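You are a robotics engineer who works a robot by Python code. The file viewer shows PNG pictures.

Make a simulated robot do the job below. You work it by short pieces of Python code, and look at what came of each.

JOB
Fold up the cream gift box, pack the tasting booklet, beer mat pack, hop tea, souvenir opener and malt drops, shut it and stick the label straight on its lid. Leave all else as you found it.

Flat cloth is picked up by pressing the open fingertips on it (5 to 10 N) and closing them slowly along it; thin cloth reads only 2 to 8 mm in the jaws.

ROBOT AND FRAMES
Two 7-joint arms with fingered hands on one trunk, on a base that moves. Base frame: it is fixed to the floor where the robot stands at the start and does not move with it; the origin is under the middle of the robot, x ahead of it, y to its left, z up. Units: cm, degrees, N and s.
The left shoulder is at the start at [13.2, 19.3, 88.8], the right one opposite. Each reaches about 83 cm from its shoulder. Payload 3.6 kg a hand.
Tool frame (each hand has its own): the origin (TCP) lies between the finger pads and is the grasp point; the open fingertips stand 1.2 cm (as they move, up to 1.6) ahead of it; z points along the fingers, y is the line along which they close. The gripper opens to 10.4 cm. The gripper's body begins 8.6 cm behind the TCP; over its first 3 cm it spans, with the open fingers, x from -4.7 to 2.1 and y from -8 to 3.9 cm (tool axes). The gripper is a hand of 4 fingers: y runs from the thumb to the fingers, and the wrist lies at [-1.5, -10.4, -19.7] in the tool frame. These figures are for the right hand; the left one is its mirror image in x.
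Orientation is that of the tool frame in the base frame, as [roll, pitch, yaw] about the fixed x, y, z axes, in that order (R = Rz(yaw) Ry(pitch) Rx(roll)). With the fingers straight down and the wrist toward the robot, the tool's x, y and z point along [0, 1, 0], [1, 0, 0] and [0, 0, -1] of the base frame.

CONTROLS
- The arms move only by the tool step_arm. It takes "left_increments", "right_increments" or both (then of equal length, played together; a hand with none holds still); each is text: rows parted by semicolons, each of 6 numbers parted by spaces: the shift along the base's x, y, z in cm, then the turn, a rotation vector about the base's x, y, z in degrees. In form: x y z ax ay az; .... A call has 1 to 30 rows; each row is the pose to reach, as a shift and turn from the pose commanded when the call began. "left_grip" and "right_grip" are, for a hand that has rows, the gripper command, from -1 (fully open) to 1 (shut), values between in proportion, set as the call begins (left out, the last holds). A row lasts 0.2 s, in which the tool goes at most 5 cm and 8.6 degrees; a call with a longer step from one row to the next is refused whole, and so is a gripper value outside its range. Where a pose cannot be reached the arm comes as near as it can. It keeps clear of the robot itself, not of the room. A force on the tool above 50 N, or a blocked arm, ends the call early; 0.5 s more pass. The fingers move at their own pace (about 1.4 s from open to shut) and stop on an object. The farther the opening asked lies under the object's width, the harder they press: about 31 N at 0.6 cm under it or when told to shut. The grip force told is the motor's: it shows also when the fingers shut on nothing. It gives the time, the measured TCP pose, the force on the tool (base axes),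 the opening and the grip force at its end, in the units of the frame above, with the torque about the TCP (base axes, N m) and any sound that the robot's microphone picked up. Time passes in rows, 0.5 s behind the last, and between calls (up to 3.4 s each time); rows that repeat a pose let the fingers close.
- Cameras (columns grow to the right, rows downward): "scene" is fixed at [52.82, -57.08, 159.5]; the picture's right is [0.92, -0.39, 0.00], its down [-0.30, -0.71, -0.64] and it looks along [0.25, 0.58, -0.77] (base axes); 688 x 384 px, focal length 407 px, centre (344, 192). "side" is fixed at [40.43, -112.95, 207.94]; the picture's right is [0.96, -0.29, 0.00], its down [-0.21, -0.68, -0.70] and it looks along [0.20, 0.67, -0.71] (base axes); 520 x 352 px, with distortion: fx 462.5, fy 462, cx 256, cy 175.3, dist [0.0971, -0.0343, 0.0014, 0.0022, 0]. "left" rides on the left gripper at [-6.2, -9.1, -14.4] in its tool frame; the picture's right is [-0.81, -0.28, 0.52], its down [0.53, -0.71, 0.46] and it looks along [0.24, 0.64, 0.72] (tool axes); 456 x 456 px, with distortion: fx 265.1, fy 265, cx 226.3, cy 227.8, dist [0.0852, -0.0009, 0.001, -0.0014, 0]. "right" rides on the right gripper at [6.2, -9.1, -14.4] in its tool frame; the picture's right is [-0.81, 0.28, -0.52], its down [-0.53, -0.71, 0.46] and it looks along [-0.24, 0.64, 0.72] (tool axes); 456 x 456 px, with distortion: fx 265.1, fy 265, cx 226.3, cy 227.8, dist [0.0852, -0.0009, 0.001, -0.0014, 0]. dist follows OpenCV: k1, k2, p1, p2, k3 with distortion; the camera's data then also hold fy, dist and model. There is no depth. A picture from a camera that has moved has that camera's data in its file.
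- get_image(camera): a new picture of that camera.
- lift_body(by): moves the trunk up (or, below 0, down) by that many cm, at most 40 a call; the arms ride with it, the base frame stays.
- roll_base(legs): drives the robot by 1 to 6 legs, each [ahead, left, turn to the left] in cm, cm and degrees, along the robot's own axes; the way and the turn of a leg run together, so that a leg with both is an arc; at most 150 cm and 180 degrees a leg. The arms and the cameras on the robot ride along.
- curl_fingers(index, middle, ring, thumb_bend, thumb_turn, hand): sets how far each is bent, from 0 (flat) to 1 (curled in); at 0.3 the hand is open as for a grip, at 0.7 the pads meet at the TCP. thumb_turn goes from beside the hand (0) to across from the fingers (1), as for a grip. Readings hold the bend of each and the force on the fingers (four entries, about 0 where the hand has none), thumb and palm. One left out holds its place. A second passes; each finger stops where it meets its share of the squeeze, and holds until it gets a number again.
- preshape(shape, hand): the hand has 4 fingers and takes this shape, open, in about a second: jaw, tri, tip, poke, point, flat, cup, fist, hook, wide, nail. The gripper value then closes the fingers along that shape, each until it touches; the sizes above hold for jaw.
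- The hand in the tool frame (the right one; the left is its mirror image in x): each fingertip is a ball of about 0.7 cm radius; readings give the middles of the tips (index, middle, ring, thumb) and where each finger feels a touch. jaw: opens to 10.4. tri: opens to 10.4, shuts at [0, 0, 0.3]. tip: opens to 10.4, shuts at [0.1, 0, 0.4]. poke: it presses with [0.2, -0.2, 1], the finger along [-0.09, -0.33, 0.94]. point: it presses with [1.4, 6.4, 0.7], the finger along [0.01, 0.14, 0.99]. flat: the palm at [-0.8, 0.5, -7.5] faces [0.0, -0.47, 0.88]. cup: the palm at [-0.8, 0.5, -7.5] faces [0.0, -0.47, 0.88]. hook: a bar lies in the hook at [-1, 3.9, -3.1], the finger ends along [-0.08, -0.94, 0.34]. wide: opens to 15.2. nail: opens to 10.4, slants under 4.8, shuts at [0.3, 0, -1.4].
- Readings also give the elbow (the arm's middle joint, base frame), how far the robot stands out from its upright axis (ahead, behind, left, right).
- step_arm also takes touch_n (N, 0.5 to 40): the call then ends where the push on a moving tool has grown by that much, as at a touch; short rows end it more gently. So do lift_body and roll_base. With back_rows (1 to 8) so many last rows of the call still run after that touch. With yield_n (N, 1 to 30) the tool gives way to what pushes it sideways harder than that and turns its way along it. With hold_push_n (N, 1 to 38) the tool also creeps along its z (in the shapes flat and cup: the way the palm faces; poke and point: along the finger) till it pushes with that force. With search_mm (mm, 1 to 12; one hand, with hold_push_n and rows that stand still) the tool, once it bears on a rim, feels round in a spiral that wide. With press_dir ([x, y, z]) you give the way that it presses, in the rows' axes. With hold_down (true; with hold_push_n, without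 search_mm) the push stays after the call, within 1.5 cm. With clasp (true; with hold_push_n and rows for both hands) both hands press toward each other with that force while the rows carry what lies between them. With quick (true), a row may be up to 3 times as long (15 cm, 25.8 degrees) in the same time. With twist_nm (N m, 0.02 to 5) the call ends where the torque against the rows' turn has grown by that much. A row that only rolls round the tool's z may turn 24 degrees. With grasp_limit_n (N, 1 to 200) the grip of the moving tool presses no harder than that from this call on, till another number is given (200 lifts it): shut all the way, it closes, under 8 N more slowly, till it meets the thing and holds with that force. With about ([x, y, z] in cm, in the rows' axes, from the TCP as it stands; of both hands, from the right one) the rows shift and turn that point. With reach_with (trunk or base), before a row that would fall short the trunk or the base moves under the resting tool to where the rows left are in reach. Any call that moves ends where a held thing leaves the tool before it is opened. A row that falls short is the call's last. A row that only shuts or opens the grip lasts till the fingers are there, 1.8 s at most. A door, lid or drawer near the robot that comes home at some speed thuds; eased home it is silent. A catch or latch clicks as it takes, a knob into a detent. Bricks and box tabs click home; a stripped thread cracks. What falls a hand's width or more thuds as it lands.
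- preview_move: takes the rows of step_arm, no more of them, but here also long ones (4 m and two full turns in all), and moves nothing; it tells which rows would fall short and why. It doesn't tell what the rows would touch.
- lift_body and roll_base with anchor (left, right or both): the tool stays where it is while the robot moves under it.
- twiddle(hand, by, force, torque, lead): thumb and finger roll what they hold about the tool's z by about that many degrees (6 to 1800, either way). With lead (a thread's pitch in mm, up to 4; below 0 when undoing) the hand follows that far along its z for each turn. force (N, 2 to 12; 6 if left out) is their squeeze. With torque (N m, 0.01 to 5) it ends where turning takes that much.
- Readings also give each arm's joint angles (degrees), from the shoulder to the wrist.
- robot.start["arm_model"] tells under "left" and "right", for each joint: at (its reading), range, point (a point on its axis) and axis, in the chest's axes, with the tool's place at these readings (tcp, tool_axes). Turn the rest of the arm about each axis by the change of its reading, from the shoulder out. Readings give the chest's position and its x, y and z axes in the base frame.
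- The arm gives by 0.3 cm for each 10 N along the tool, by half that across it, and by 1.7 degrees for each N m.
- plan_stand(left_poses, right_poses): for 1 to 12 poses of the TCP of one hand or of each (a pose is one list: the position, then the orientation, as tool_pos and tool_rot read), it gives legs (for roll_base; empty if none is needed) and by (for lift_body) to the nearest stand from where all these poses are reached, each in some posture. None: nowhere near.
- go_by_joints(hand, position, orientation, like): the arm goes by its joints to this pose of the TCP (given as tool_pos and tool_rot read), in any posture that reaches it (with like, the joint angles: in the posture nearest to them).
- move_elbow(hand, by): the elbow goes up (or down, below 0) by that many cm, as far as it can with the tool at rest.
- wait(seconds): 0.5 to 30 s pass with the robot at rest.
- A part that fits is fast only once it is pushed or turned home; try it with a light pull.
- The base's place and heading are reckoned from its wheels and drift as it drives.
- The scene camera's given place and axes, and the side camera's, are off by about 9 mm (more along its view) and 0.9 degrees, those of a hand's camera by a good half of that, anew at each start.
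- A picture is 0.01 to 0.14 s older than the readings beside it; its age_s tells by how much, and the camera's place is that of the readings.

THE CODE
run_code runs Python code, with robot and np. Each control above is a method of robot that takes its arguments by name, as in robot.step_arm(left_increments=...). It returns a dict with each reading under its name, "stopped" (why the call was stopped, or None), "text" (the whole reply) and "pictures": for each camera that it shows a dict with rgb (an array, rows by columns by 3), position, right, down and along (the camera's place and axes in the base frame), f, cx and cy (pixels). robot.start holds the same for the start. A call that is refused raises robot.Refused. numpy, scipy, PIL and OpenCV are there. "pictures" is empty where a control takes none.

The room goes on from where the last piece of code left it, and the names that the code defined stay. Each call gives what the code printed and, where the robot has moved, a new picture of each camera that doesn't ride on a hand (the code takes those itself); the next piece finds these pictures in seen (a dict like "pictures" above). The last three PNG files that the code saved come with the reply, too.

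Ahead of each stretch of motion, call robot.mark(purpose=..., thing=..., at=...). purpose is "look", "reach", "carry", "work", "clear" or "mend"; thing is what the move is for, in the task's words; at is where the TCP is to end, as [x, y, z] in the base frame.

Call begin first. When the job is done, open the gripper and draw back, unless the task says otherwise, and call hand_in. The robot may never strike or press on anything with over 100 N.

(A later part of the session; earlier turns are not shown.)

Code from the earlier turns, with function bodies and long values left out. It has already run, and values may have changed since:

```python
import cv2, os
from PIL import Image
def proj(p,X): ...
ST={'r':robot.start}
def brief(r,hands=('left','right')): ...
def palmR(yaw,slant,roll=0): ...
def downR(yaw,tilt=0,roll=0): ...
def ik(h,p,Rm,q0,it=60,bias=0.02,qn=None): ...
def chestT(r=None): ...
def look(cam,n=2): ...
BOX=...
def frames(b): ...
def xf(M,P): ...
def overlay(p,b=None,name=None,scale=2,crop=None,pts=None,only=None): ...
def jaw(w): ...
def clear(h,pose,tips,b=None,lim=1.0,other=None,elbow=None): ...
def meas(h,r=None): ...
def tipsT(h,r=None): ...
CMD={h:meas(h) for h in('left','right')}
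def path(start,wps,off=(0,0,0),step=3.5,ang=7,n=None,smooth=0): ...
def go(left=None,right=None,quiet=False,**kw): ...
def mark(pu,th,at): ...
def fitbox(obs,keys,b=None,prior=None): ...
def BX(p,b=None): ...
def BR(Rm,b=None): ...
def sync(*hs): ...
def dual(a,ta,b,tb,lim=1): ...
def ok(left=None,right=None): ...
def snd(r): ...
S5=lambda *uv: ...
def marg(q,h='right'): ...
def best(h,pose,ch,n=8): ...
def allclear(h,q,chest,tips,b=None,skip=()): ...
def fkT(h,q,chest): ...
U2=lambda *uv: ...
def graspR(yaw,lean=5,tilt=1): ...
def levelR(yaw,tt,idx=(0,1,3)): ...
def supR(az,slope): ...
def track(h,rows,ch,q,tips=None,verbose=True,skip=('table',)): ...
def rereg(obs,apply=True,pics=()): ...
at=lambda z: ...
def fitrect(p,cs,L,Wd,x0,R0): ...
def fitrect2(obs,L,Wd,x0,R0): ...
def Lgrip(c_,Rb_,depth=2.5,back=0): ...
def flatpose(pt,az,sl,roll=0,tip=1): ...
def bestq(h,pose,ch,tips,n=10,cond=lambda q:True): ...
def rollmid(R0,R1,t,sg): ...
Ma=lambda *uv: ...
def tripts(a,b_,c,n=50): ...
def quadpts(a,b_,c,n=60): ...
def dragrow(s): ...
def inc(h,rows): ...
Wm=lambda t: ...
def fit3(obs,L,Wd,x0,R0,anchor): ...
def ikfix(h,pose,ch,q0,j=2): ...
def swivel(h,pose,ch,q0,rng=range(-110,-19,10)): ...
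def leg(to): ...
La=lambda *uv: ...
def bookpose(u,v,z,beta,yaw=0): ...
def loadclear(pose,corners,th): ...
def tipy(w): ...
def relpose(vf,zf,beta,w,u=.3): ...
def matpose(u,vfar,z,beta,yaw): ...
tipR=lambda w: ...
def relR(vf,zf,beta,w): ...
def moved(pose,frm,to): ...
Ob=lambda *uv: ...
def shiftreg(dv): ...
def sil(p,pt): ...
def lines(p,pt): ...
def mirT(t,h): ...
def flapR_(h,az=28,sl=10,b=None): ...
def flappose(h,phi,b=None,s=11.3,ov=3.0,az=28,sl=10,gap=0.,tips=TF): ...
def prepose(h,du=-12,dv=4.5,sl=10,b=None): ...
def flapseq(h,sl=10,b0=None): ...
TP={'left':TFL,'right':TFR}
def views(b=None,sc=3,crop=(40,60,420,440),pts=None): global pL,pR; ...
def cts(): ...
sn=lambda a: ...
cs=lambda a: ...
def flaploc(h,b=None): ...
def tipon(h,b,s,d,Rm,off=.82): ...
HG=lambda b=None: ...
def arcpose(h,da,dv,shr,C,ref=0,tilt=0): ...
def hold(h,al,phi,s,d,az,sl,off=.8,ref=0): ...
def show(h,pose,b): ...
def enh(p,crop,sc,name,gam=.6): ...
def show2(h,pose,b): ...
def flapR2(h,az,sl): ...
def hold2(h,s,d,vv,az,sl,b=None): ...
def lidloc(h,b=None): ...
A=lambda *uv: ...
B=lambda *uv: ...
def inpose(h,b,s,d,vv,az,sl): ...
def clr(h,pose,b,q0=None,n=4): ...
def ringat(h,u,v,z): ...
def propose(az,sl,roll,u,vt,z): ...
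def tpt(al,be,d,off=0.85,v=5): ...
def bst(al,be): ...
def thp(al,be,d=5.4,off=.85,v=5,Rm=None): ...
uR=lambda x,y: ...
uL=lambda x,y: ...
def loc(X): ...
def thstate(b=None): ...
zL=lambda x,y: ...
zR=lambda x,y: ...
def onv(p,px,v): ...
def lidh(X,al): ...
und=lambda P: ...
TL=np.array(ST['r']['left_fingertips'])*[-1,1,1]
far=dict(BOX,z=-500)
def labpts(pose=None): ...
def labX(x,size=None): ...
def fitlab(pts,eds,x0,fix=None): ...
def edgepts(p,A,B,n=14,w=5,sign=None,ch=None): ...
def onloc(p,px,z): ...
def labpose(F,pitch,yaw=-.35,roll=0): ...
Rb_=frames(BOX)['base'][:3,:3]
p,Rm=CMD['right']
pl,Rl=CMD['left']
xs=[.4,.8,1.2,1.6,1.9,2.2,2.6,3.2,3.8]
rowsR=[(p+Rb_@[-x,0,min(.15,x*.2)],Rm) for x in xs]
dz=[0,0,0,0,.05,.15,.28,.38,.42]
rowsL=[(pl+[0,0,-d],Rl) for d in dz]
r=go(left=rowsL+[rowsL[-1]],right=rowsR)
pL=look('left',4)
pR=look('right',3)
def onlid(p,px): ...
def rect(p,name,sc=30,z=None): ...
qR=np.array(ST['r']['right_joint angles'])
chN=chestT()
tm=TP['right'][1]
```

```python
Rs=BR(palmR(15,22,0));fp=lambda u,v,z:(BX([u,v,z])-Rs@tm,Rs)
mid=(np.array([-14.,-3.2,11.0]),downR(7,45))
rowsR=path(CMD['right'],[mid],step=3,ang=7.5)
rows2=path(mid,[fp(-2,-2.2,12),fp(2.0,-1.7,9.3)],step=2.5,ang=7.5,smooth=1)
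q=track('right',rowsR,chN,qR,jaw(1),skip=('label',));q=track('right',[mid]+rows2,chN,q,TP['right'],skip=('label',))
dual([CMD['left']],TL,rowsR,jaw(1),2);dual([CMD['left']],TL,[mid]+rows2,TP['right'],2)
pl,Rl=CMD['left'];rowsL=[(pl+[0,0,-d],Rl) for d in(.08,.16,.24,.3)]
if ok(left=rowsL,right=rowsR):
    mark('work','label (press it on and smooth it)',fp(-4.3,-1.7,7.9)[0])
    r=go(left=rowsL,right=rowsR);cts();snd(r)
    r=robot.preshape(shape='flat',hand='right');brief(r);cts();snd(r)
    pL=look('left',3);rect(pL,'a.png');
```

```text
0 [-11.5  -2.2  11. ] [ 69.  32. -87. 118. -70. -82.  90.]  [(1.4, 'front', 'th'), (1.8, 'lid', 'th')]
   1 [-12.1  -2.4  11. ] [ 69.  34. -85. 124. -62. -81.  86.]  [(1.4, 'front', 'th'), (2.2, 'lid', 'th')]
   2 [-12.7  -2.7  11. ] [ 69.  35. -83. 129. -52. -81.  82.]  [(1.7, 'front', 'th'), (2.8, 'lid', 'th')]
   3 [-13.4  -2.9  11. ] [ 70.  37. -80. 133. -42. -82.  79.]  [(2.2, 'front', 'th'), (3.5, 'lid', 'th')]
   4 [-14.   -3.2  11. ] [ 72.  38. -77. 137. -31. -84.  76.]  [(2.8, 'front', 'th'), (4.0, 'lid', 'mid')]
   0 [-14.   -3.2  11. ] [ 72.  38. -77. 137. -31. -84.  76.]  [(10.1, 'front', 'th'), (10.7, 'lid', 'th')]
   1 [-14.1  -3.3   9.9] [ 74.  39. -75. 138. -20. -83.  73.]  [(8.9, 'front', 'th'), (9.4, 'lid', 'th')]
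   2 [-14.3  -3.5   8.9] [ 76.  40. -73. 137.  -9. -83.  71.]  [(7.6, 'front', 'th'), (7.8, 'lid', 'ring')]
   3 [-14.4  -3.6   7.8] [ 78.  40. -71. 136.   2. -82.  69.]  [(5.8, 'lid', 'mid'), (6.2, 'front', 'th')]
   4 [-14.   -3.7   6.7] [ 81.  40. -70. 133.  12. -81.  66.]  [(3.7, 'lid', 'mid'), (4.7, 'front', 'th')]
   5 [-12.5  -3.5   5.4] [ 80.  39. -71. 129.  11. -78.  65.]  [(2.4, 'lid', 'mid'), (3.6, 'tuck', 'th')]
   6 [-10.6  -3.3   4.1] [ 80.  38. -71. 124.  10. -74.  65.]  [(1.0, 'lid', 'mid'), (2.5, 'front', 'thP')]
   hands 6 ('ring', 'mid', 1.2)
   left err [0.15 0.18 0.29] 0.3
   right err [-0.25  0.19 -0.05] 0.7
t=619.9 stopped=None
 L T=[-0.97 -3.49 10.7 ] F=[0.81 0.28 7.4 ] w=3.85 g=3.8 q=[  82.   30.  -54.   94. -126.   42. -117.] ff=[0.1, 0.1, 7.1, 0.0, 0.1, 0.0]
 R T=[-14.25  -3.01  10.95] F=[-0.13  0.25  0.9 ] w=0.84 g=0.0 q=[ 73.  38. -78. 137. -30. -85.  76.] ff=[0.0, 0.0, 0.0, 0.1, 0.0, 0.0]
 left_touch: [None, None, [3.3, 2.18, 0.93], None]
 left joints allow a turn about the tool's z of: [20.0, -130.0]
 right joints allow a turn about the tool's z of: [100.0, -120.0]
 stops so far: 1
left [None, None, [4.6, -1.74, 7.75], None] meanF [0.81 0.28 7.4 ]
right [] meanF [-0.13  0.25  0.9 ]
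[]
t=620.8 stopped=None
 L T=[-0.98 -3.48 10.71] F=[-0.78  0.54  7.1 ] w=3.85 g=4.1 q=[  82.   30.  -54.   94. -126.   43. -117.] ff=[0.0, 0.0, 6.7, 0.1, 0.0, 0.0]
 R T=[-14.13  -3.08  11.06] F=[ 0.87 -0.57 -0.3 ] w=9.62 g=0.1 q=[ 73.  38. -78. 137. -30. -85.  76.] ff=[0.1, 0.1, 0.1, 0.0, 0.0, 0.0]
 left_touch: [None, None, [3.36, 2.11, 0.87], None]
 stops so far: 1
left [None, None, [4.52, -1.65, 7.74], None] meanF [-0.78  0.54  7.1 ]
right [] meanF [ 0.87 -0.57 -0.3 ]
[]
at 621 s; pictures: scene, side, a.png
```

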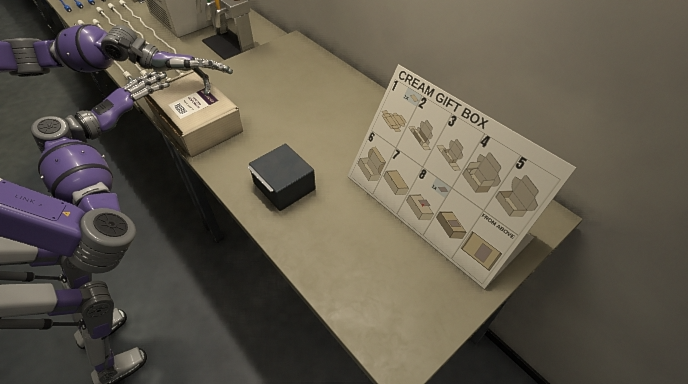

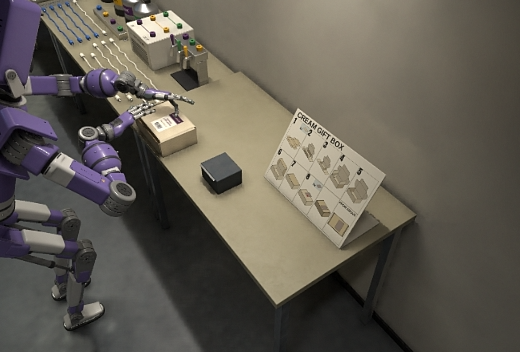

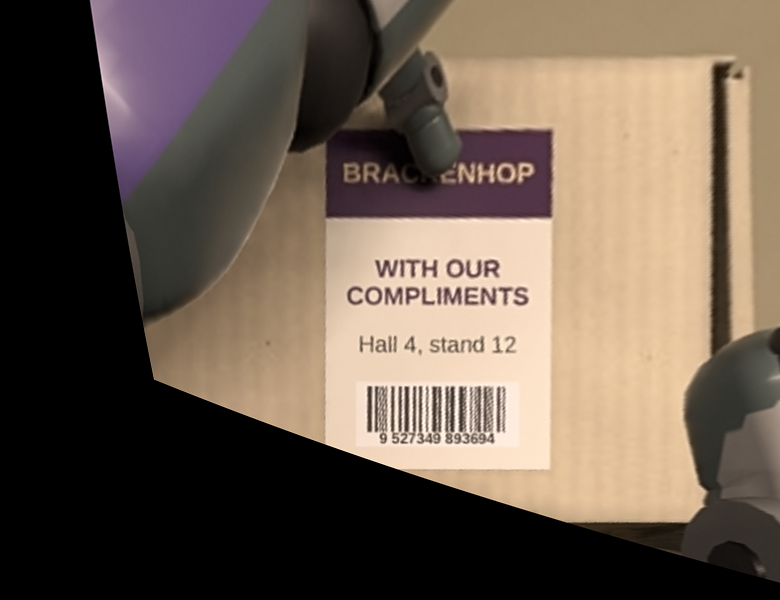

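```python
rows2=path(CMD['right'],[fp(-2,-2.2,12),fp(1.7,-1.7,9.1)],step=2.5,ang=7.5,smooth=1)
r=go(right=rows2,quiet=True);print(loc(tipsT('right')).round(2))
rows=path(CMD['right'],[fp(1.7,-1.7,7.2)],step=.2)
r=go(right=rows,touch_n=9);cts();snd(r);print(loc(tipsT('right')).round(2))
r=robot.wait(seconds=.8);brief(r);cts();snd(r)
pL=look('left',3);rect(pL,'a.png');overlay(pL,BOX,'b.png',2,None,None,only=['lid']);
```

```text
right err [-0.15  0.36  0.  ] 0.6
[[-0.    0.64  9.14]
 [ 1.55 -1.32  9.06]
 [ 1.17 -3.57  9.11]
 [-5.24  2.24 10.04]]
   right err [-0.06  0.08  0.47] 0.9
t=625.0 stopped=None
 L T=[-1.01 -3.48 10.7 ] F=[-0.13 -0.8   6.8 ] w=3.85 g=3.0 q=[  82.   30.  -54.   94. -126.   43. -117.] ff=[0.1, 0.1, 6.5, 0.1, 0.0, 0.0]
 R T=[-10.92  -3.24   2.49] F=[ 0.33 -0.31  7.  ] w=9.61 g=0.1 q=[ 78.  38. -73. 123.   6. -72.  67.] ff=[1.3, 3.6, 2.4, 0.0, 0.0, 0.1]
 left_touch: [None, None, [3.34, 2.12, 0.94], None]
 right_touch: [[1.18, 9.6, -2.1], [-1.12, 10.64, -1.8], [-3.27, 9.76, -2.05], None]
 right joints allow a turn about the tool's z of: [60.0, -190.0]
 stops so far: 1
left [None, None, [4.5, -1.72, 7.7], None] meanF [-0.13 -0.8   6.8 ]
right [[-0.02, 0.33, 7.6], [1.62, -1.62, 7.65], [1.3, -3.93, 7.6], None] meanF [ 0.33 -0.31  7.  ]
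[]
[[-0.13  0.3   8.18]
 [ 1.71 -1.58  8.22]
 [ 1.26 -3.94  8.1 ]
 [-5.29  1.92  8.71]]
t=625.8 stopped=None
 L T=[-1.02 -3.48 10.7 ] F=[ 0.33 -1.35  6.4 ] w=3.85 g=3.5 q=[  82.   30.  -54.   94. -126.   43. -117.] ff=[0.1, 0.1, 6.4, 0.1, 0.1, 0.0]
 R T=[-10.87  -3.12   2.68] F=[ 1.19  0.48 10.4 ] w=0.02 g=0.0 q=[ 78.  38. -73. 123.   6. -72.  67.] ff=[3.8, 4.4, 2.0, 0.1, 0.0, 0.1]
 left_mean force: [0.62, 0.31, 6.25]
 left_touch: [None, None, [3.31, 2.04, 0.87], None]
 right_mean force: [0.79, 0.69, 8.75]
 right_touch: [[1.05, 9.4, -1.95], [-1.06, 10.52, -1.48], [-3.31, 9.57, -1.89], None]
 stops so far: 1
left [None, None, [4.41, -1.68, 7.77], None] meanF [0.68 0.12 6.25]
right [[-0.12, 0.28, 7.67], [1.6, -1.44, 7.6], [1.18, -3.88, 7.67], None] meanF [0.95 0.44 8.75]
[]
at 626 s; pictures: scene, side, a.png, b.png
```

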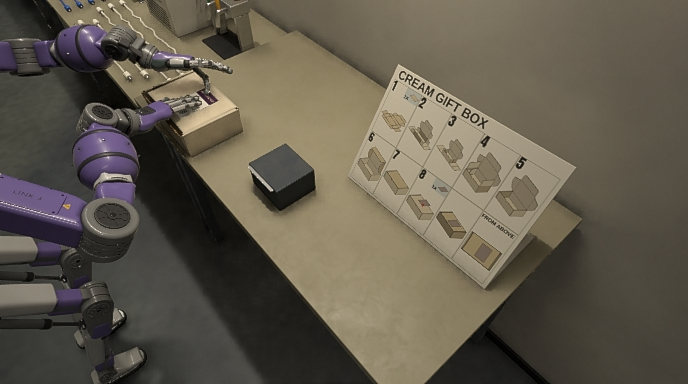

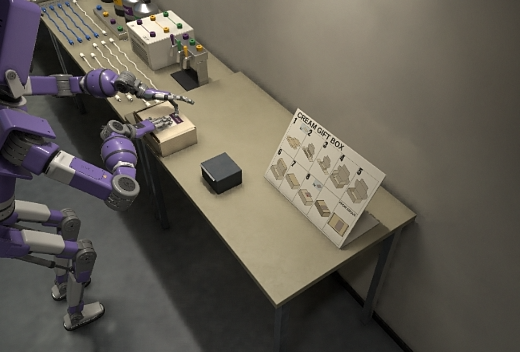

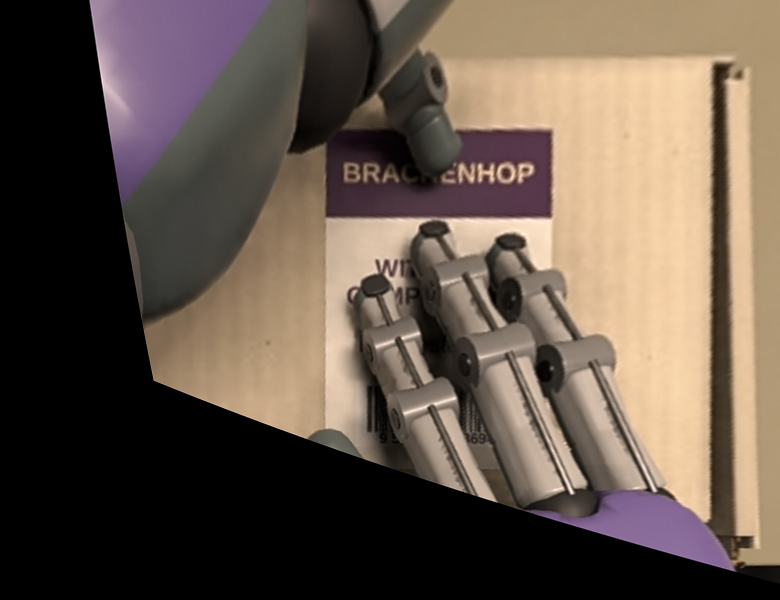

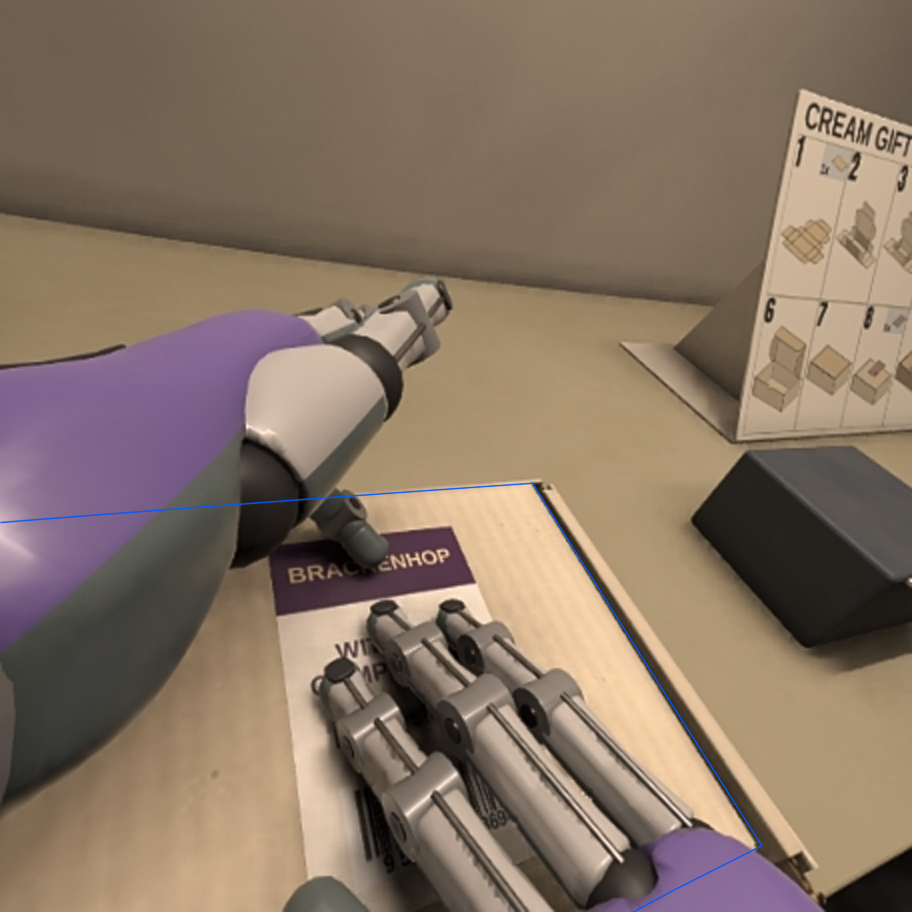

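```python
im0=rect(pL,'a.png')
p,Rm=CMD['right']
rows=[(p+[0,0,.2],Rm),(p+Rb_@[-.1,0,.38],Rm)]+[(p+Rb_@[-x,0,.38],Rm) for x in(.4,.8,1.2,1.5)]
r=go(right=rows);cts();snd(r);print(loc(tipsT('right')).round(2),loc(tipsT('left'))[2])
pL=look('left',3);im1=rect(pL,'a.png')
Image.fromarray(np.hstack([im0[30:560,280:780],im1[30:560,280:780]])).save('a.png')
```

```text
right err [0.1  0.22 0.34] 0.7
t=627.5 stopped=None
 L T=[-0.99 -3.48 10.7 ] F=[0.33 0.42 6.9 ] w=3.85 g=2.8 q=[  82.   30.  -54.   94. -126.   43. -117.] ff=[0.1, 0.0, 6.7, 0.1, 0.1, 0.1]
 R T=[-12.26  -3.07   2.74] F=[3.5  0.21 6.2 ] w=0.02 g=0.0 q=[ 78.  38. -73. 126.   6. -74.  67.] ff=[0.1, 4.9, 1.3, 0.0, 0.0, 0.0]
 left_touch: [None, None, [3.28, 2.03, 0.88], None]
 right_touch: [None, [-1.12, 10.42, -1.55], [-3.25, 9.59, -1.94], None]
 right joints allow a turn about the tool's z of: [90.0, -180.0]
 stops so far: 1
left [None, None, [4.43, -1.7, 7.78], None] meanF [0.33 0.42 6.9 ]
right [None, [0.18, -1.52, 7.56], [-0.16, -3.82, 7.67], None] meanF [3.5  0.21 6.2 ]
[]
[[-1.25  0.52  8.48]
 [ 0.19 -1.47  8.03]
 [-0.18 -3.86  8.11]
 [-6.6   2.07  8.94]] [ 4.54 -1.37  8.55]
at 627 s; pictures: scene, side, a.png
```

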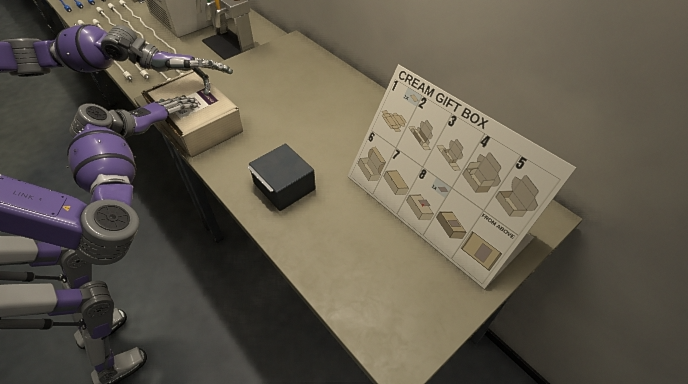

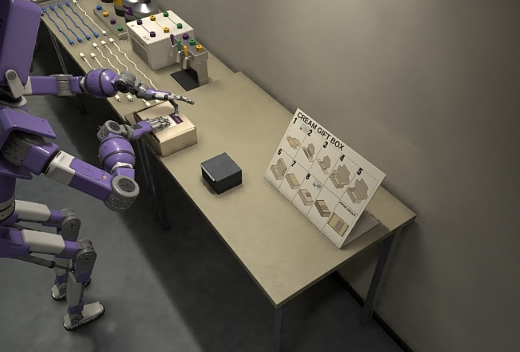

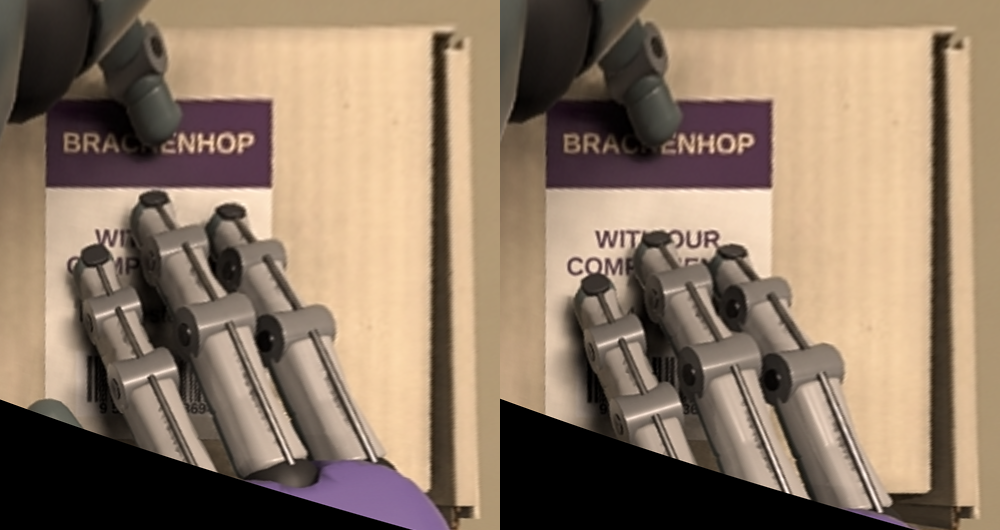

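```python
p,Rm=CMD['right'];pl,Rl=CMD['left']
xs=[.5,1.1,1.7,2.3,2.9,3.4,3.7,3.8,3.9,4.3,4.7,5.0];zs=[0,-.02,-.04,-.06,-.08,-.08,0,.14,.2,.2,.19,.18]
rowsR=[(p+Rb_@[-x,0,z],Rm) for x,z in zip(xs,zs)]
rowsL=[(pl+[0,0,d],Rl) for d in(0,0,0,0,0,0,0,.2,.6,1.0,1.3,1.5)]
r=go(left=rowsL,right=rowsR);cts();snd(r);print(loc(tipsT('right')).round(2),loc(tipsT('left'))[2])
pL=look('left',3);im2=rect(pL,'a.png')
Image.fromarray(np.hstack([im0[30:560,280:780],im2[30:560,280:780]])).save('a.png')
```

```text
left err [ 0.04  0.02 -0.26] 0.4
   right err [-0.17  0.1   0.18] 0.3
t=630.3 stopped=None
 L T=[-1.08 -3.64 11.65] F=[-0.25 -0.13  0.4 ] w=3.85 g=0.0 q=[  83.   30.  -53.   95. -125.   44. -116.] ff=[0.1, 0.0, 0.0, 0.0, 0.0, 0.0]
 R T=[-17.53  -3.1    2.76] F=[2.99 0.57 2.9 ] w=0.02 g=0.1 q=[ 75.  40. -75. 135.   1. -82.  70.] ff=[0.1, 3.8, 0.0, 0.0, 0.0, 0.1]
 right_touch: [None, [-1.09, 10.36, -1.42], None, None]
 left joints allow a turn about the tool's z of: [20.0, -130.0]
 right joints allow a turn about the tool's z of: [90.0, -310.0]
 stops so far: 1
left [] meanF [-0.25 -0.13  0.4 ]
right [None, [-5.08, -1.6, 7.37], None, None] meanF [2.99 0.57 2.9 ]
[]
[[ -6.74   0.34   8.17]
 [ -5.11  -1.59   7.94]
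 [ -5.33  -3.98   8.06]
 [-11.83   1.94   8.95]] [ 4.56 -1.56  9.33]
at 630 s; pictures: scene, side, a.png
```

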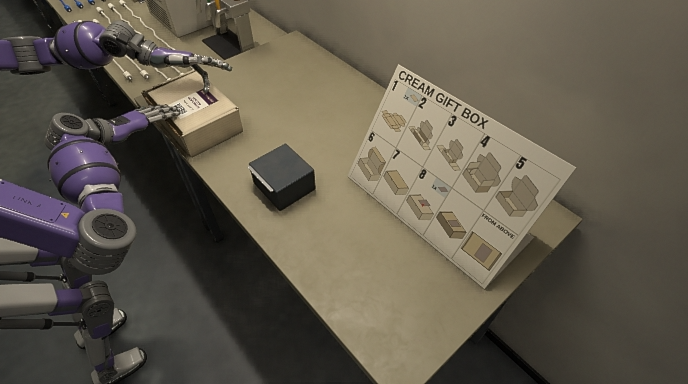

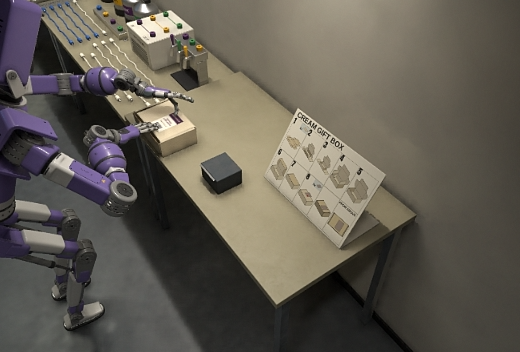

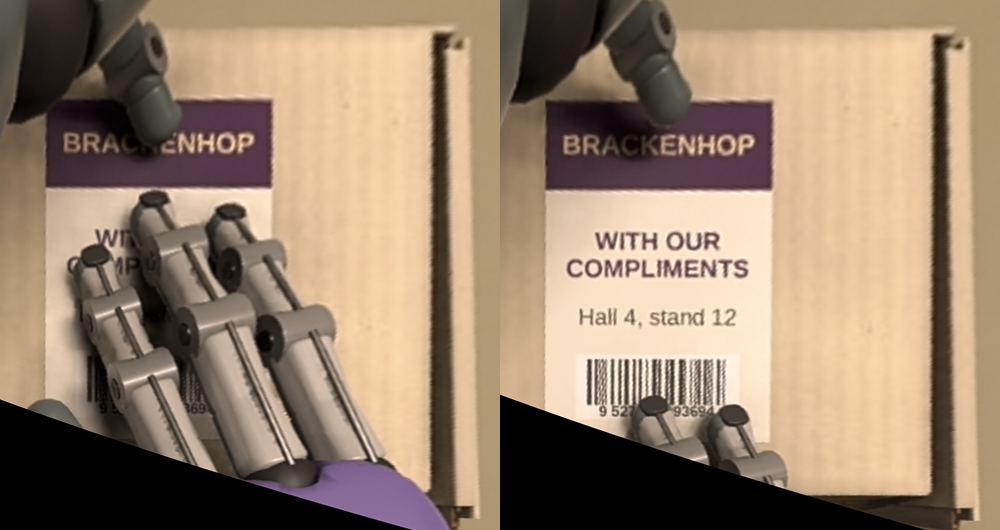

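```python
sync('left');CMD['right']=meas('right');p,Rm=CMD['right'];pl,Rl=CMD['left']
qR=np.array(ST['r']['right_joint angles']);qL=np.array(ST['r']['left_joint angles']);chN=chestT()
eR=(np.array([-19.,-29,16]),palmR(32,12,35));eL=(np.array([-17.,23,20]),palmR(-32,12,-62))
rowsR=path(CMD['right'],[(p+[.3,-.5,3],Rm),(p+[1,-10,8],palmR(24,18,12)),eR],step=3.2,smooth=1)
rowsL=path(CMD['left'],[(pl+[-.3,.5,3.5],Rl),eL],n=len(rowsR),smooth=1)
q=track('right',rowsR,chN,qR,TP['right'],skip=('label',));q=track('left',rowsL,chN,qL,TL,skip=('label',))
dual(rowsL,TL,rowsR,TP['right'],2);print(ok(left=rowsL,right=rowsR))
```

```text
0 [-17.3  -4.2   5.4] [ 77.  42. -72. 138.   6. -83.  69.]  [(2.5, 'lid', 'mid'), (2.8, 'tuck', 'idx')]
   1 [-17.   -6.3   7.2] [ 78.  50. -69. 141.  12. -75.  69.]  [(4.3, 'lid', 'ring'), (4.8, 'tuck', 'idx')]
   2 [-16.8  -9.    8.6] [ 77.  59. -65. 142.  18. -64.  69.]  [(5.5, 's1R', 'ring'), (5.5, 's2R', 'ring')]
   3 [-16.7 -11.8  10. ] [ 77.  68. -62. 141.  24. -52.  69.]  [(6.7, 'outR', 'ring'), (6.7, 's1R', 'ring')]
   4 [-16.8 -14.6  11.2] [ 77.  77. -60. 140.  30. -40.  68.]  [(8.2, 'outR', 'mid'), (8.2, 's1R', 'mid')]
   5 [-17.2 -17.4  12.2] [ 76.  85. -60. 138.  38. -28.  65.]  [(10.0, 'outR', 'mid'), (10.0, 's1R', 'mid')]
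   6 [-17.7 -20.3  13.1] [ 75.  92. -60. 134.  52. -17.  55.]  [(12.4, 'outR', 'idx'), (12.4, 's1R', 'idx')]
   7 [-18.1 -23.2  14.1] [ 68.  98. -55. 130.  96.  -8.  15.]  [(12.6, 'disp', 'ring'), (14.9, 'outR', 'idx')]
   8 [-18.6 -26.1  15. ] [ 90. 100. -75. 125. 140. -15. -27.]  [(12.4, 'disp', 'ring'), (17.8, 'outR', 'idx')]
   9 [-19. -29.  16.] [ 99. 102. -83. 119. 156. -23. -39.]  [(12.8, 'disp', 'ring'), (19.0, 'table', 'ring')]
   0 [-1.7 -2.6 14.4] [  85.   33.  -52.   99. -124.   48. -114.]  [(3.8, 'lid', 'ring'), (5.4, 'back', 'ring')]
   1 [-3.1 -0.3 15.7] [  83.   38.  -50.  104. -123.   48. -113.]  [(5.1, 'lid', 'ring'), (7.3, 'back', 'ring')]
   2 [-4.8  2.6 16.2] [  80.   44.  -47.  110. -121.   46. -112.]  [(5.7, 'lid', 'ring'), (8.2, 'flapL', 'ring')]
   3 [-6.6  5.5 16.8] [  77.   50.  -45.  115. -118.   43. -112.]  [(6.3, 'lid', 'ring'), (7.0, 's1L', 'ring')]
   4 [-8.3  8.4 17.3] [  73.   57.  -42.  119. -114.   39. -113.]  [(6.6, 's1L', 'ring'), (6.6, 's2L', 'ring')]
   5 [-10.   11.3  17.8] [  68.   65.  -39.  122. -109.   34. -114.]  [(7.2, 'outL', 'ring'), (7.2, 's1L', 'ring')]
   6 [-11.8  14.3  18.4] [  64.   74.  -37.  124. -101.   26. -119.]  [(8.5, 'outL', 'ring'), (8.5, 's1L', 'ring')]
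   7 [-13.5  17.2  18.9] [  58.   84.  -36.  126.  -86.   17. -130.]  [(10.5, 'outL', 'ring'), (10.5, 's1L', 'ring')]
   8 [-15.3  20.1  19.5] [  61.   94.  -44.  127.  -42.   10. -171.]  [(12.9, 'outL', 'ring'), (13.0, 's1L', 'ring')]
   9 [-17.  23.  20.] [ 129.  100. -108.  126.  -44.   18. -172.]  [(15.7, 'outL', 'ring'), (15.8, 's1L', 'ring')]
True
at 630 s; pictures: scene, side
```

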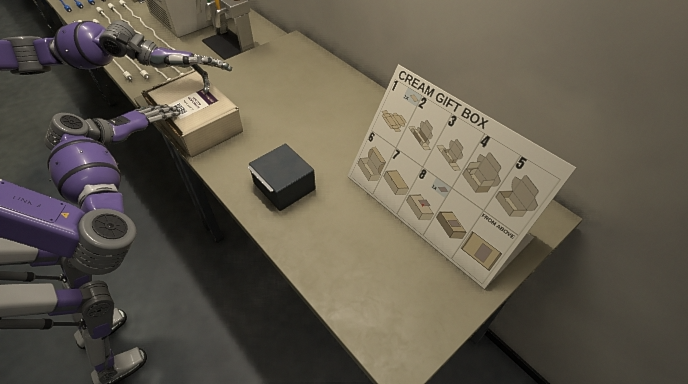

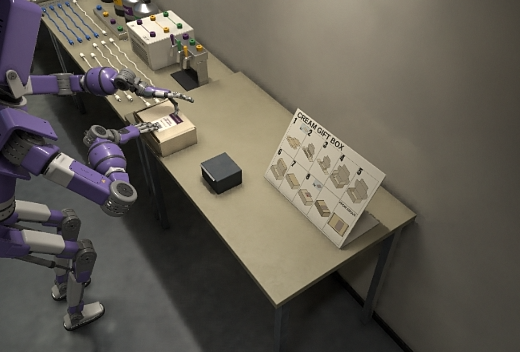

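```python
eR=(np.array([-17.,-23,14]),palmR(14,24,40));eL=(np.array([-15.,20,20]),palmR(-22,26,-66))
rowsR=path(CMD['right'],[(p+[.3,-.5,3],Rm),(p+[1.5,-10,7],palmR(14,22,14)),eR],step=3.2,smooth=1)
rowsL=path(CMD['left'],[(pl+[-.3,.5,3.5],Rl),eL],n=len(rowsR),smooth=1)
q1=track('right',rowsR,chN,qR,TP['right'],skip=('label',));q2=track('left',rowsL,chN,qL,TL,skip=('label',))
if abs(q1[5])>22 and abs(q2[5])>22 and ok(left=rowsL,right=rowsR):
    mark('clear','cream gift box',eR[0])
    r=go(left=rowsL,right=rowsR,left_grip=-1,right_grip=-1);snd(r);print(r['left_bend'],r['right_bend'])
    views(BOX)
```

```text
0 [-17.2  -4.3   5.3] [ 77.  43. -72. 138.   6. -83.  69.]  [(2.4, 'lid', 'mid'), (2.8, 'tuck', 'idx')]
   1 [-16.8  -6.6   7. ] [ 77.  49. -68. 140.  12. -78.  71.]  [(3.9, 'lid', 'ring'), (4.6, 'tuck', 'ring')]
   2 [-16.5  -9.5   8.2] [ 77.  56. -64. 141.  17. -72.  73.]  [(4.5, 's1R', 'ring'), (4.5, 's2R', 'ring')]
   3 [-16.2 -12.4   9.5] [ 76.  64. -60. 142.  23. -64.  75.]  [(5.8, 'outR', 'mid'), (5.8, 's1R', 'mid')]
   4 [-16.3 -15.1  10.6] [ 75.  72. -57. 141.  29. -55.  79.]  [(7.6, 'outR', 'mid'), (7.6, 's1R', 'mid')]
   5 [-16.5 -17.7  11.7] [ 73.  80. -54. 140.  35. -46.  82.]  [(10.0, 'outR', 'idx'), (10.0, 's1R', 'idx')]
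   6 [-16.7 -20.4  12.9] [ 72.  88. -53. 138.  42. -36.  85.]  [(9.8, 'disp', 'ring'), (12.8, 'outR', 'idx')]
   7 [-17. -23.  14.] [ 71.  95. -53. 135.  51. -27.  84.]  [(8.9, 'disp', 'ring'), (14.9, 'table', 'ring')]
   0 [-1.9 -2.3 14.5] [  85.   33.  -52.  100. -124.   48. -114.]  [(4.0, 'lid', 'ring'), (5.6, 'back', 'ring')]
   1 [-3.5  0.4 15.9] [  83.   38.  -49.  106. -124.   50. -109.]  [(5.3, 'lid', 'ring'), (7.8, 'back', 'ring')]
   2 [-5.4  3.7 16.6] [  80.   45.  -46.  113. -123.   51. -104.]  [(6.0, 'lid', 'ring'), (7.6, 's1L', 'ring')]
   3 [-7.3  6.9 17.3] [  77.   52.  -43.  119. -122.   50. -101.]  [(6.6, 'lid', 'ring'), (6.6, 's1L', 'ring')]
   4 [-9.2 10.2 17.9] [  73.   60.  -39.  124. -119.   48.  -98.]  [(7.0, 'outL', 'ring'), (7.0, 's1L', 'ring')]
   5 [-11.2  13.5  18.6] [  68.   69.  -35.  128. -115.   44.  -95.]  [(8.3, 'outL', 'ring'), (8.3, 's1L', 'ring')]
   6 [-13.1  16.7  19.3] [  63.   80.  -32.  131. -111.   37.  -93.]  [(10.5, 'outL', 'ring'), (10.6, 's1L', 'ring')]
   7 [-15.  20.  20.] [  57.   94.  -31.  133. -105.   25.  -91.]  [(13.4, 'outL', 'ring'), (13.5, 's1L', 'ring')]
   left err [ 0.07 -0.11  0.11] 0.4
   right err [-0.18  0.11 -0.29] 0.9
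t=632.4 stopped=None
 L T=[-14.93  19.89  20.11] F=[-0.3  0.4  0.3] w=0.01 g=0.1 q=[  58.   93.  -31.  133. -105.   26.  -91.] ff=[0.0, 0.0, 0.1, 0.1, 0.1, 0.0]
 R T=[-17.18 -22.89  13.71] F=[-1.48 -0.08  0.6 ] w=0.02 g=0.0 q=[ 69.  94. -52. 134.  52. -27.  82.] ff=[0.0, 0.1, 0.0, 0.0, 0.0, 0.0]
 left joints allow a turn about the tool's z of: [10.0, -320.0]
 right joints allow a turn about the tool's z of: [120.0, -10.0]
 stops so far: 1
[]
[0.0, 0.0, 0.0, 0.32, 0.0] [0.0, 0.01, 0.0, 0.32, 0.0]
at 632 s; pictures: scene, side, a.png, b.png
```

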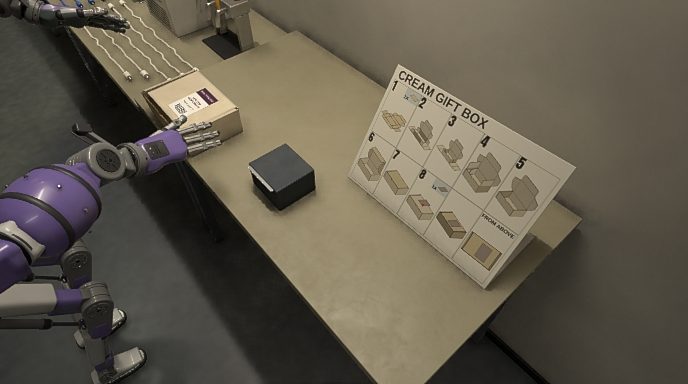

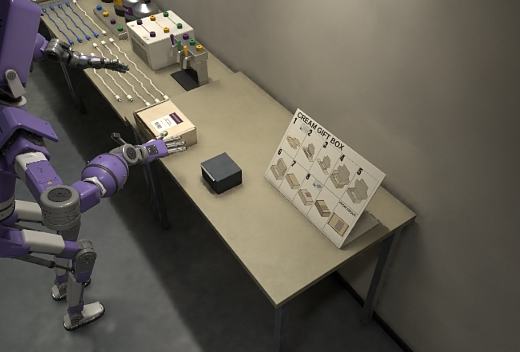

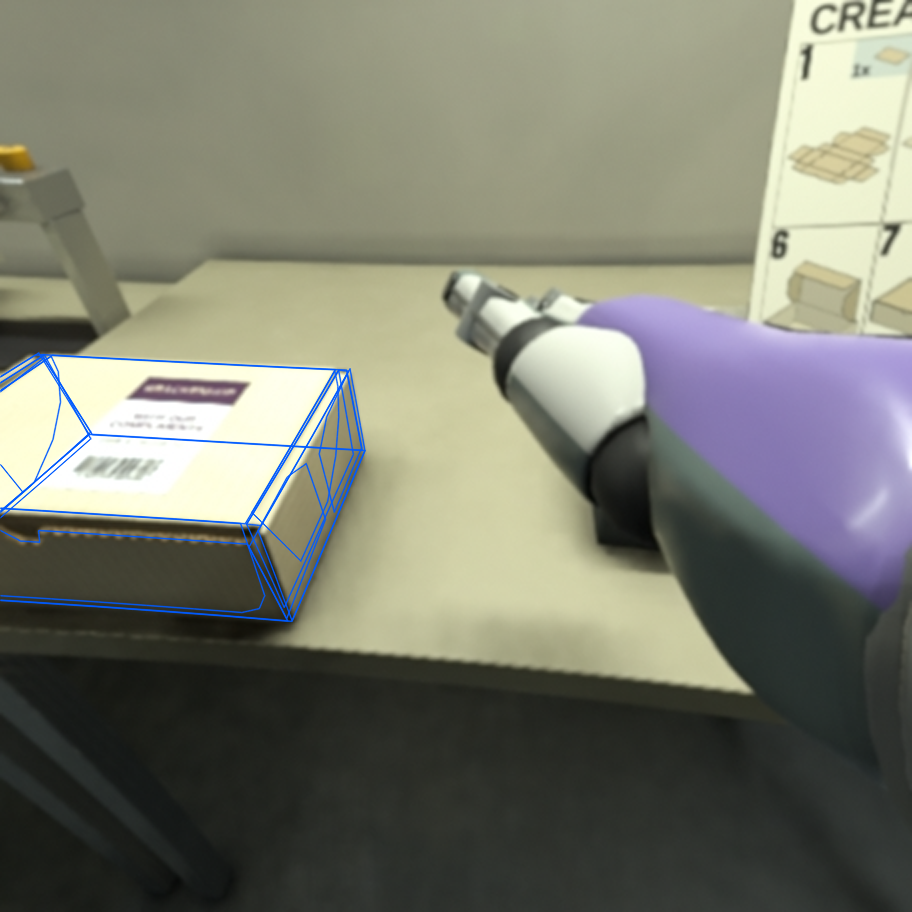

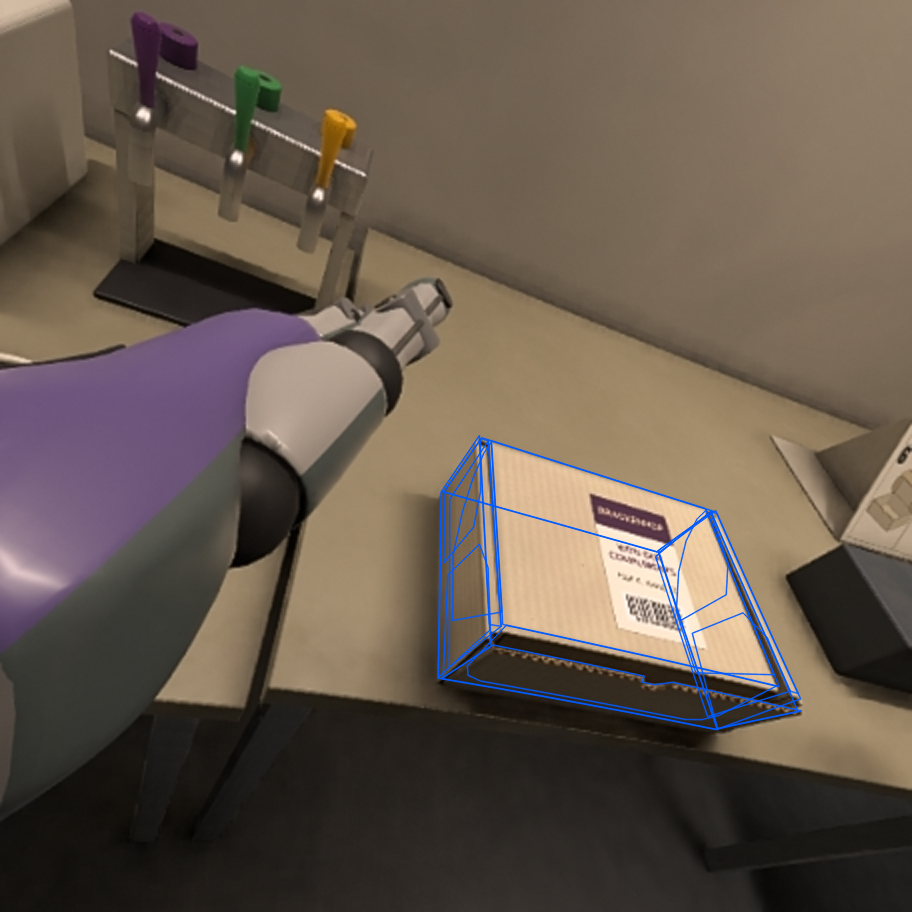

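```python
enh(pL,(205,205,415,380),5,'a.png',.7);enh(pR,(0,165,200,325),5,'b.png',.7)
print(list(robot.start['pictures'].keys()))
s0=robot.start['pictures'];ims=[]
for cam in('scene','side'):
    a=s0[cam]['rgb'];b_=robot.get_image(camera=cam)['pictures'][cam]['rgb'];ims.append(np.hstack([a,b_]))
W=max(i.shape[1] for i in ims)
Image.fromarray(np.vstack([np.pad(i,((0,0),(0,W-i.shape[1]),(0,0))) for i in ims])).save('c.png')
```

```text
['scene', 'right', 'left', 'side']
at 632 s; pictures: a.png, b.png, c.png
```

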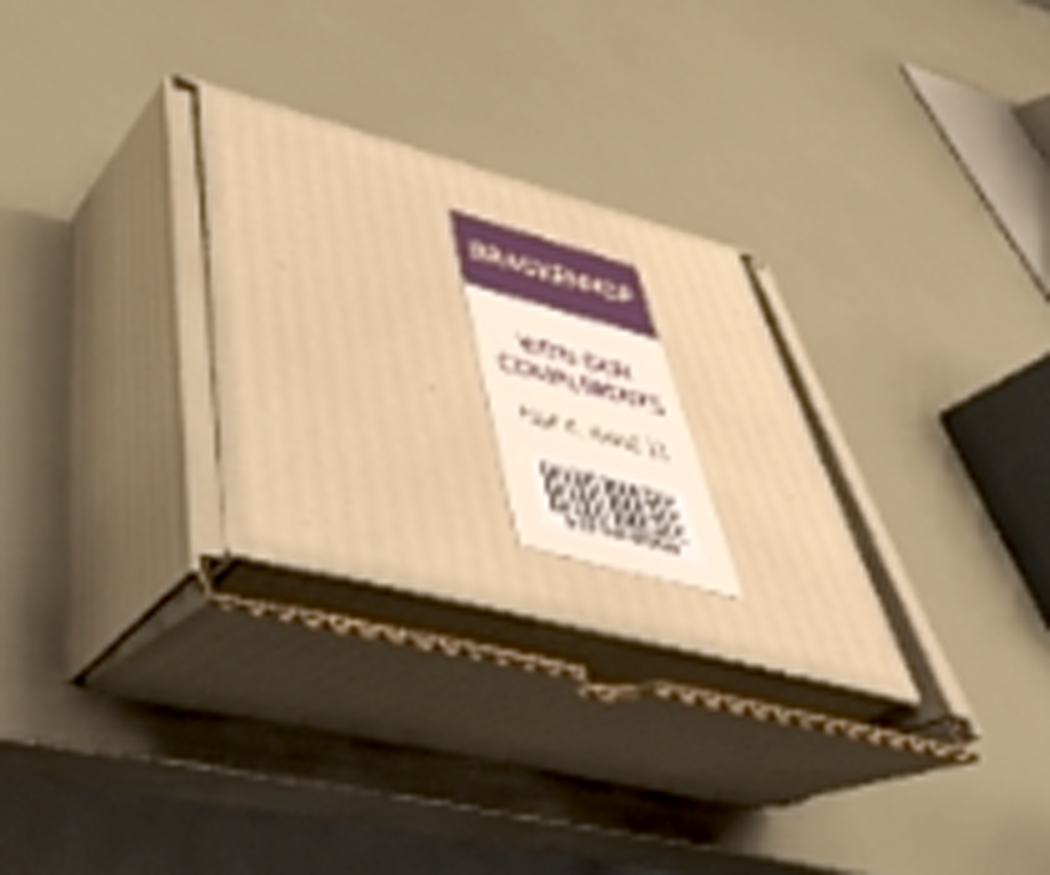

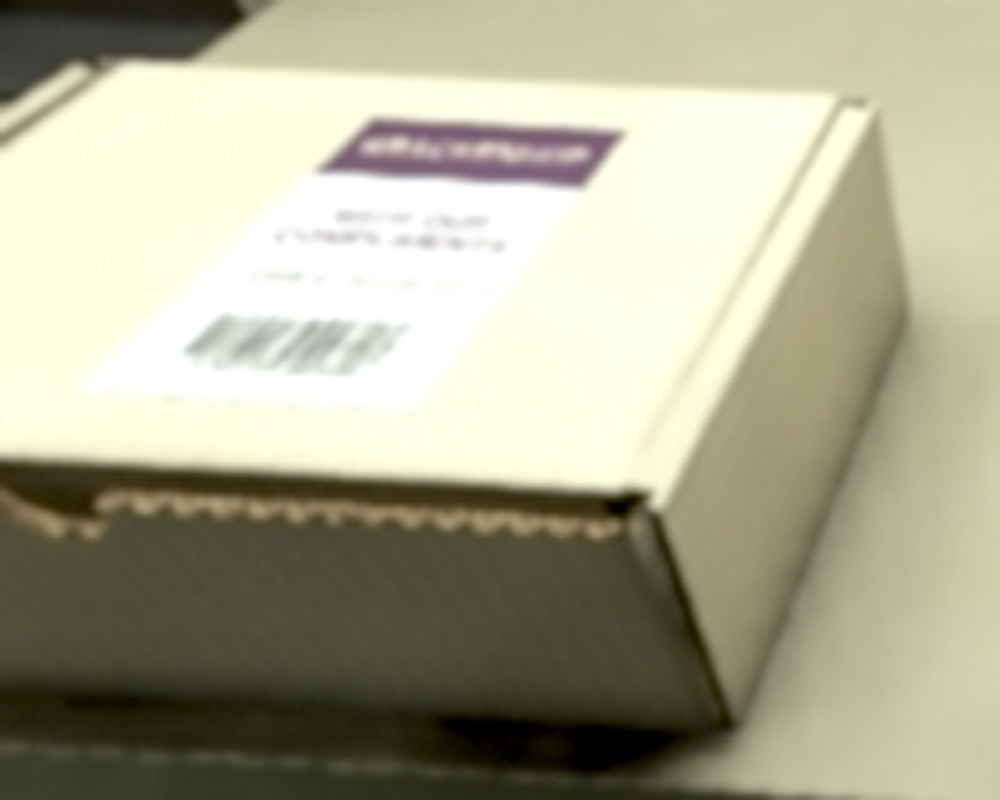

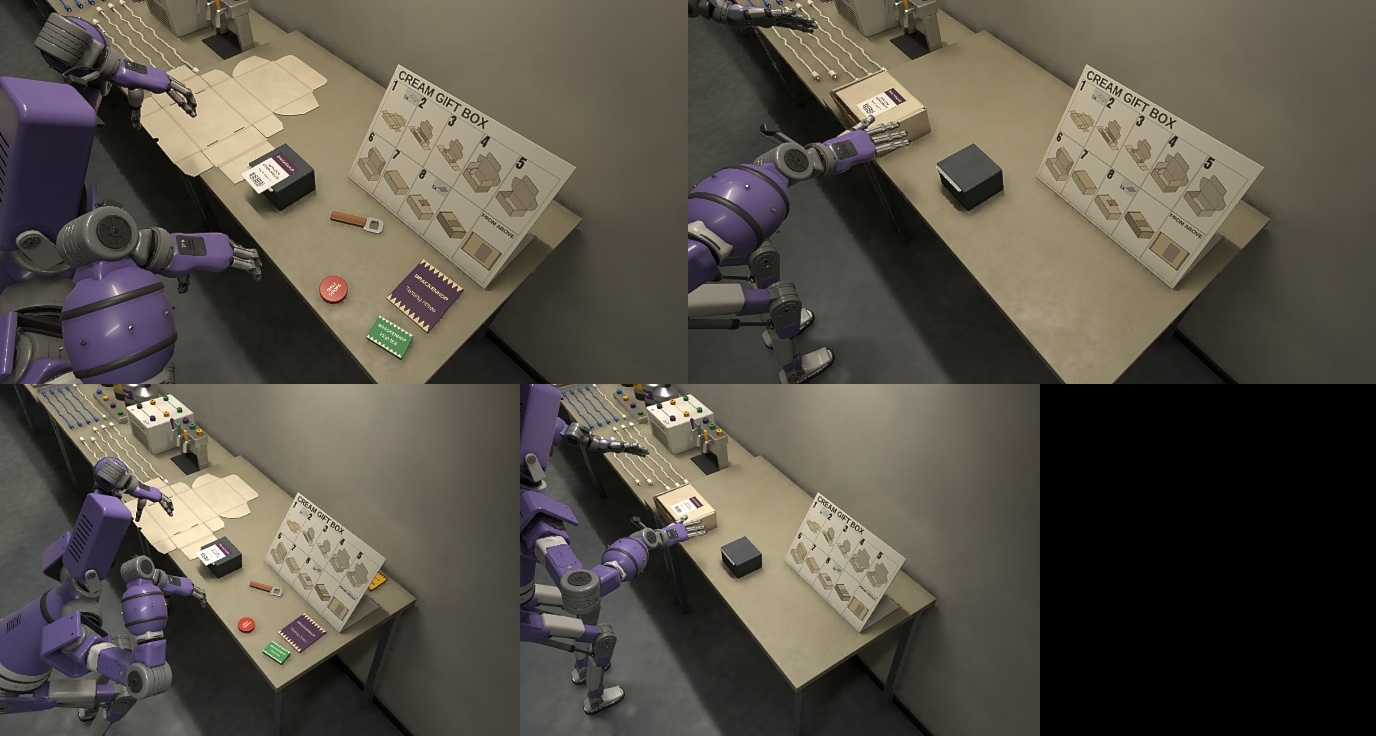

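```python
aL=lambda x,y:np.array([(x+.5)/5-.5+205,(y+.5)/5-.5+205]);aR=lambda x,y:np.array([(x+.5)/5-.5,(y+.5)/5-.5+165])
obs=[(pL,'front',[-15.75,11.8],aL(208,596)),(pL,'front',[-15.75,-11.8],aL(975,755)),(pL,'lid',[31.2,10.95],aL(229,557)),(pL,'lid',[31.2,-10.95],aL(920,704)),
(pL,'lid',[15.8,10.95],aL(195,84)),(pL,'lid',[15.8,-10.95],aL(742,255)),(pL,'outL',[-8.1,12.05],aL(76,683)),(pL,'outL',[-8.1,19.8],aL(196,564)),(pL,'outL',[8.1,19.8],aL(167,77)),
(pR,'front',[-15.75,-11.8],aR(628,528)),(pR,'lid',[31.2,-10.95],aR(618,493)),(pR,'outR',[-8.1,-12.05],aR(732,724)),(pR,'outR',[-8.1,-19.8],aR(660,510)),(pR,'outR',[8.1,-19.8],aR(878,100)),(pR,'lid',[15.8,-10.95],aR(838,97))]
bf=fitbox(obs,['u','v','yaw','front','lid','outL','outR','back'],BOX,prior={'back':(90.5,1)})
print('lid open by',round(180-bf['back']-bf['lid'],1))
C=np.array([onlid(pL,aL(*x)) for x in((451,211),(637,267),(741,597),(521,545))]);Ld=np.array([onlid(pL,aL(*x)) for x in((195,84),(742,255),(920,704),(229,557))])
ang=lambda Q:np.degrees(np.arctan2(*(((Q[0]+Q[1])-(Q[2]+Q[3]))[[1,0]])))
print('label centre',(C.mean(0)-Ld.mean(0)).round(1),'skew vs lid',round(ang(C)-ang(Ld),1))
```

```text
{'u': -3.3, 'v': -0.4, 'yaw': -0.4, 'front': 86.1, 'lid': 91.0, 'outL': 88.7, 'outR': 88.2, 'back': 90.9} res [ 0.8 -0.3  1.  -1.3  0.4 -0.3  0.  -0.9  1.3  0.1 -0.7 -1.2 -0.5  0.2  0.2  0.3 -0.1 -1.5 -0.5  0.6 -0.   0.8  0.   1.5 -0.1 -0.6  0.3 -0.2 -0.8  0.8  0.4]
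lid open by -1.9
label centre [-0.1 -1.9 -0. ] skew vs lid -0.9
at 632 s; pictures: none, as the robot has not moved
```

Request:
hand_in()

```text
Handed in.
```

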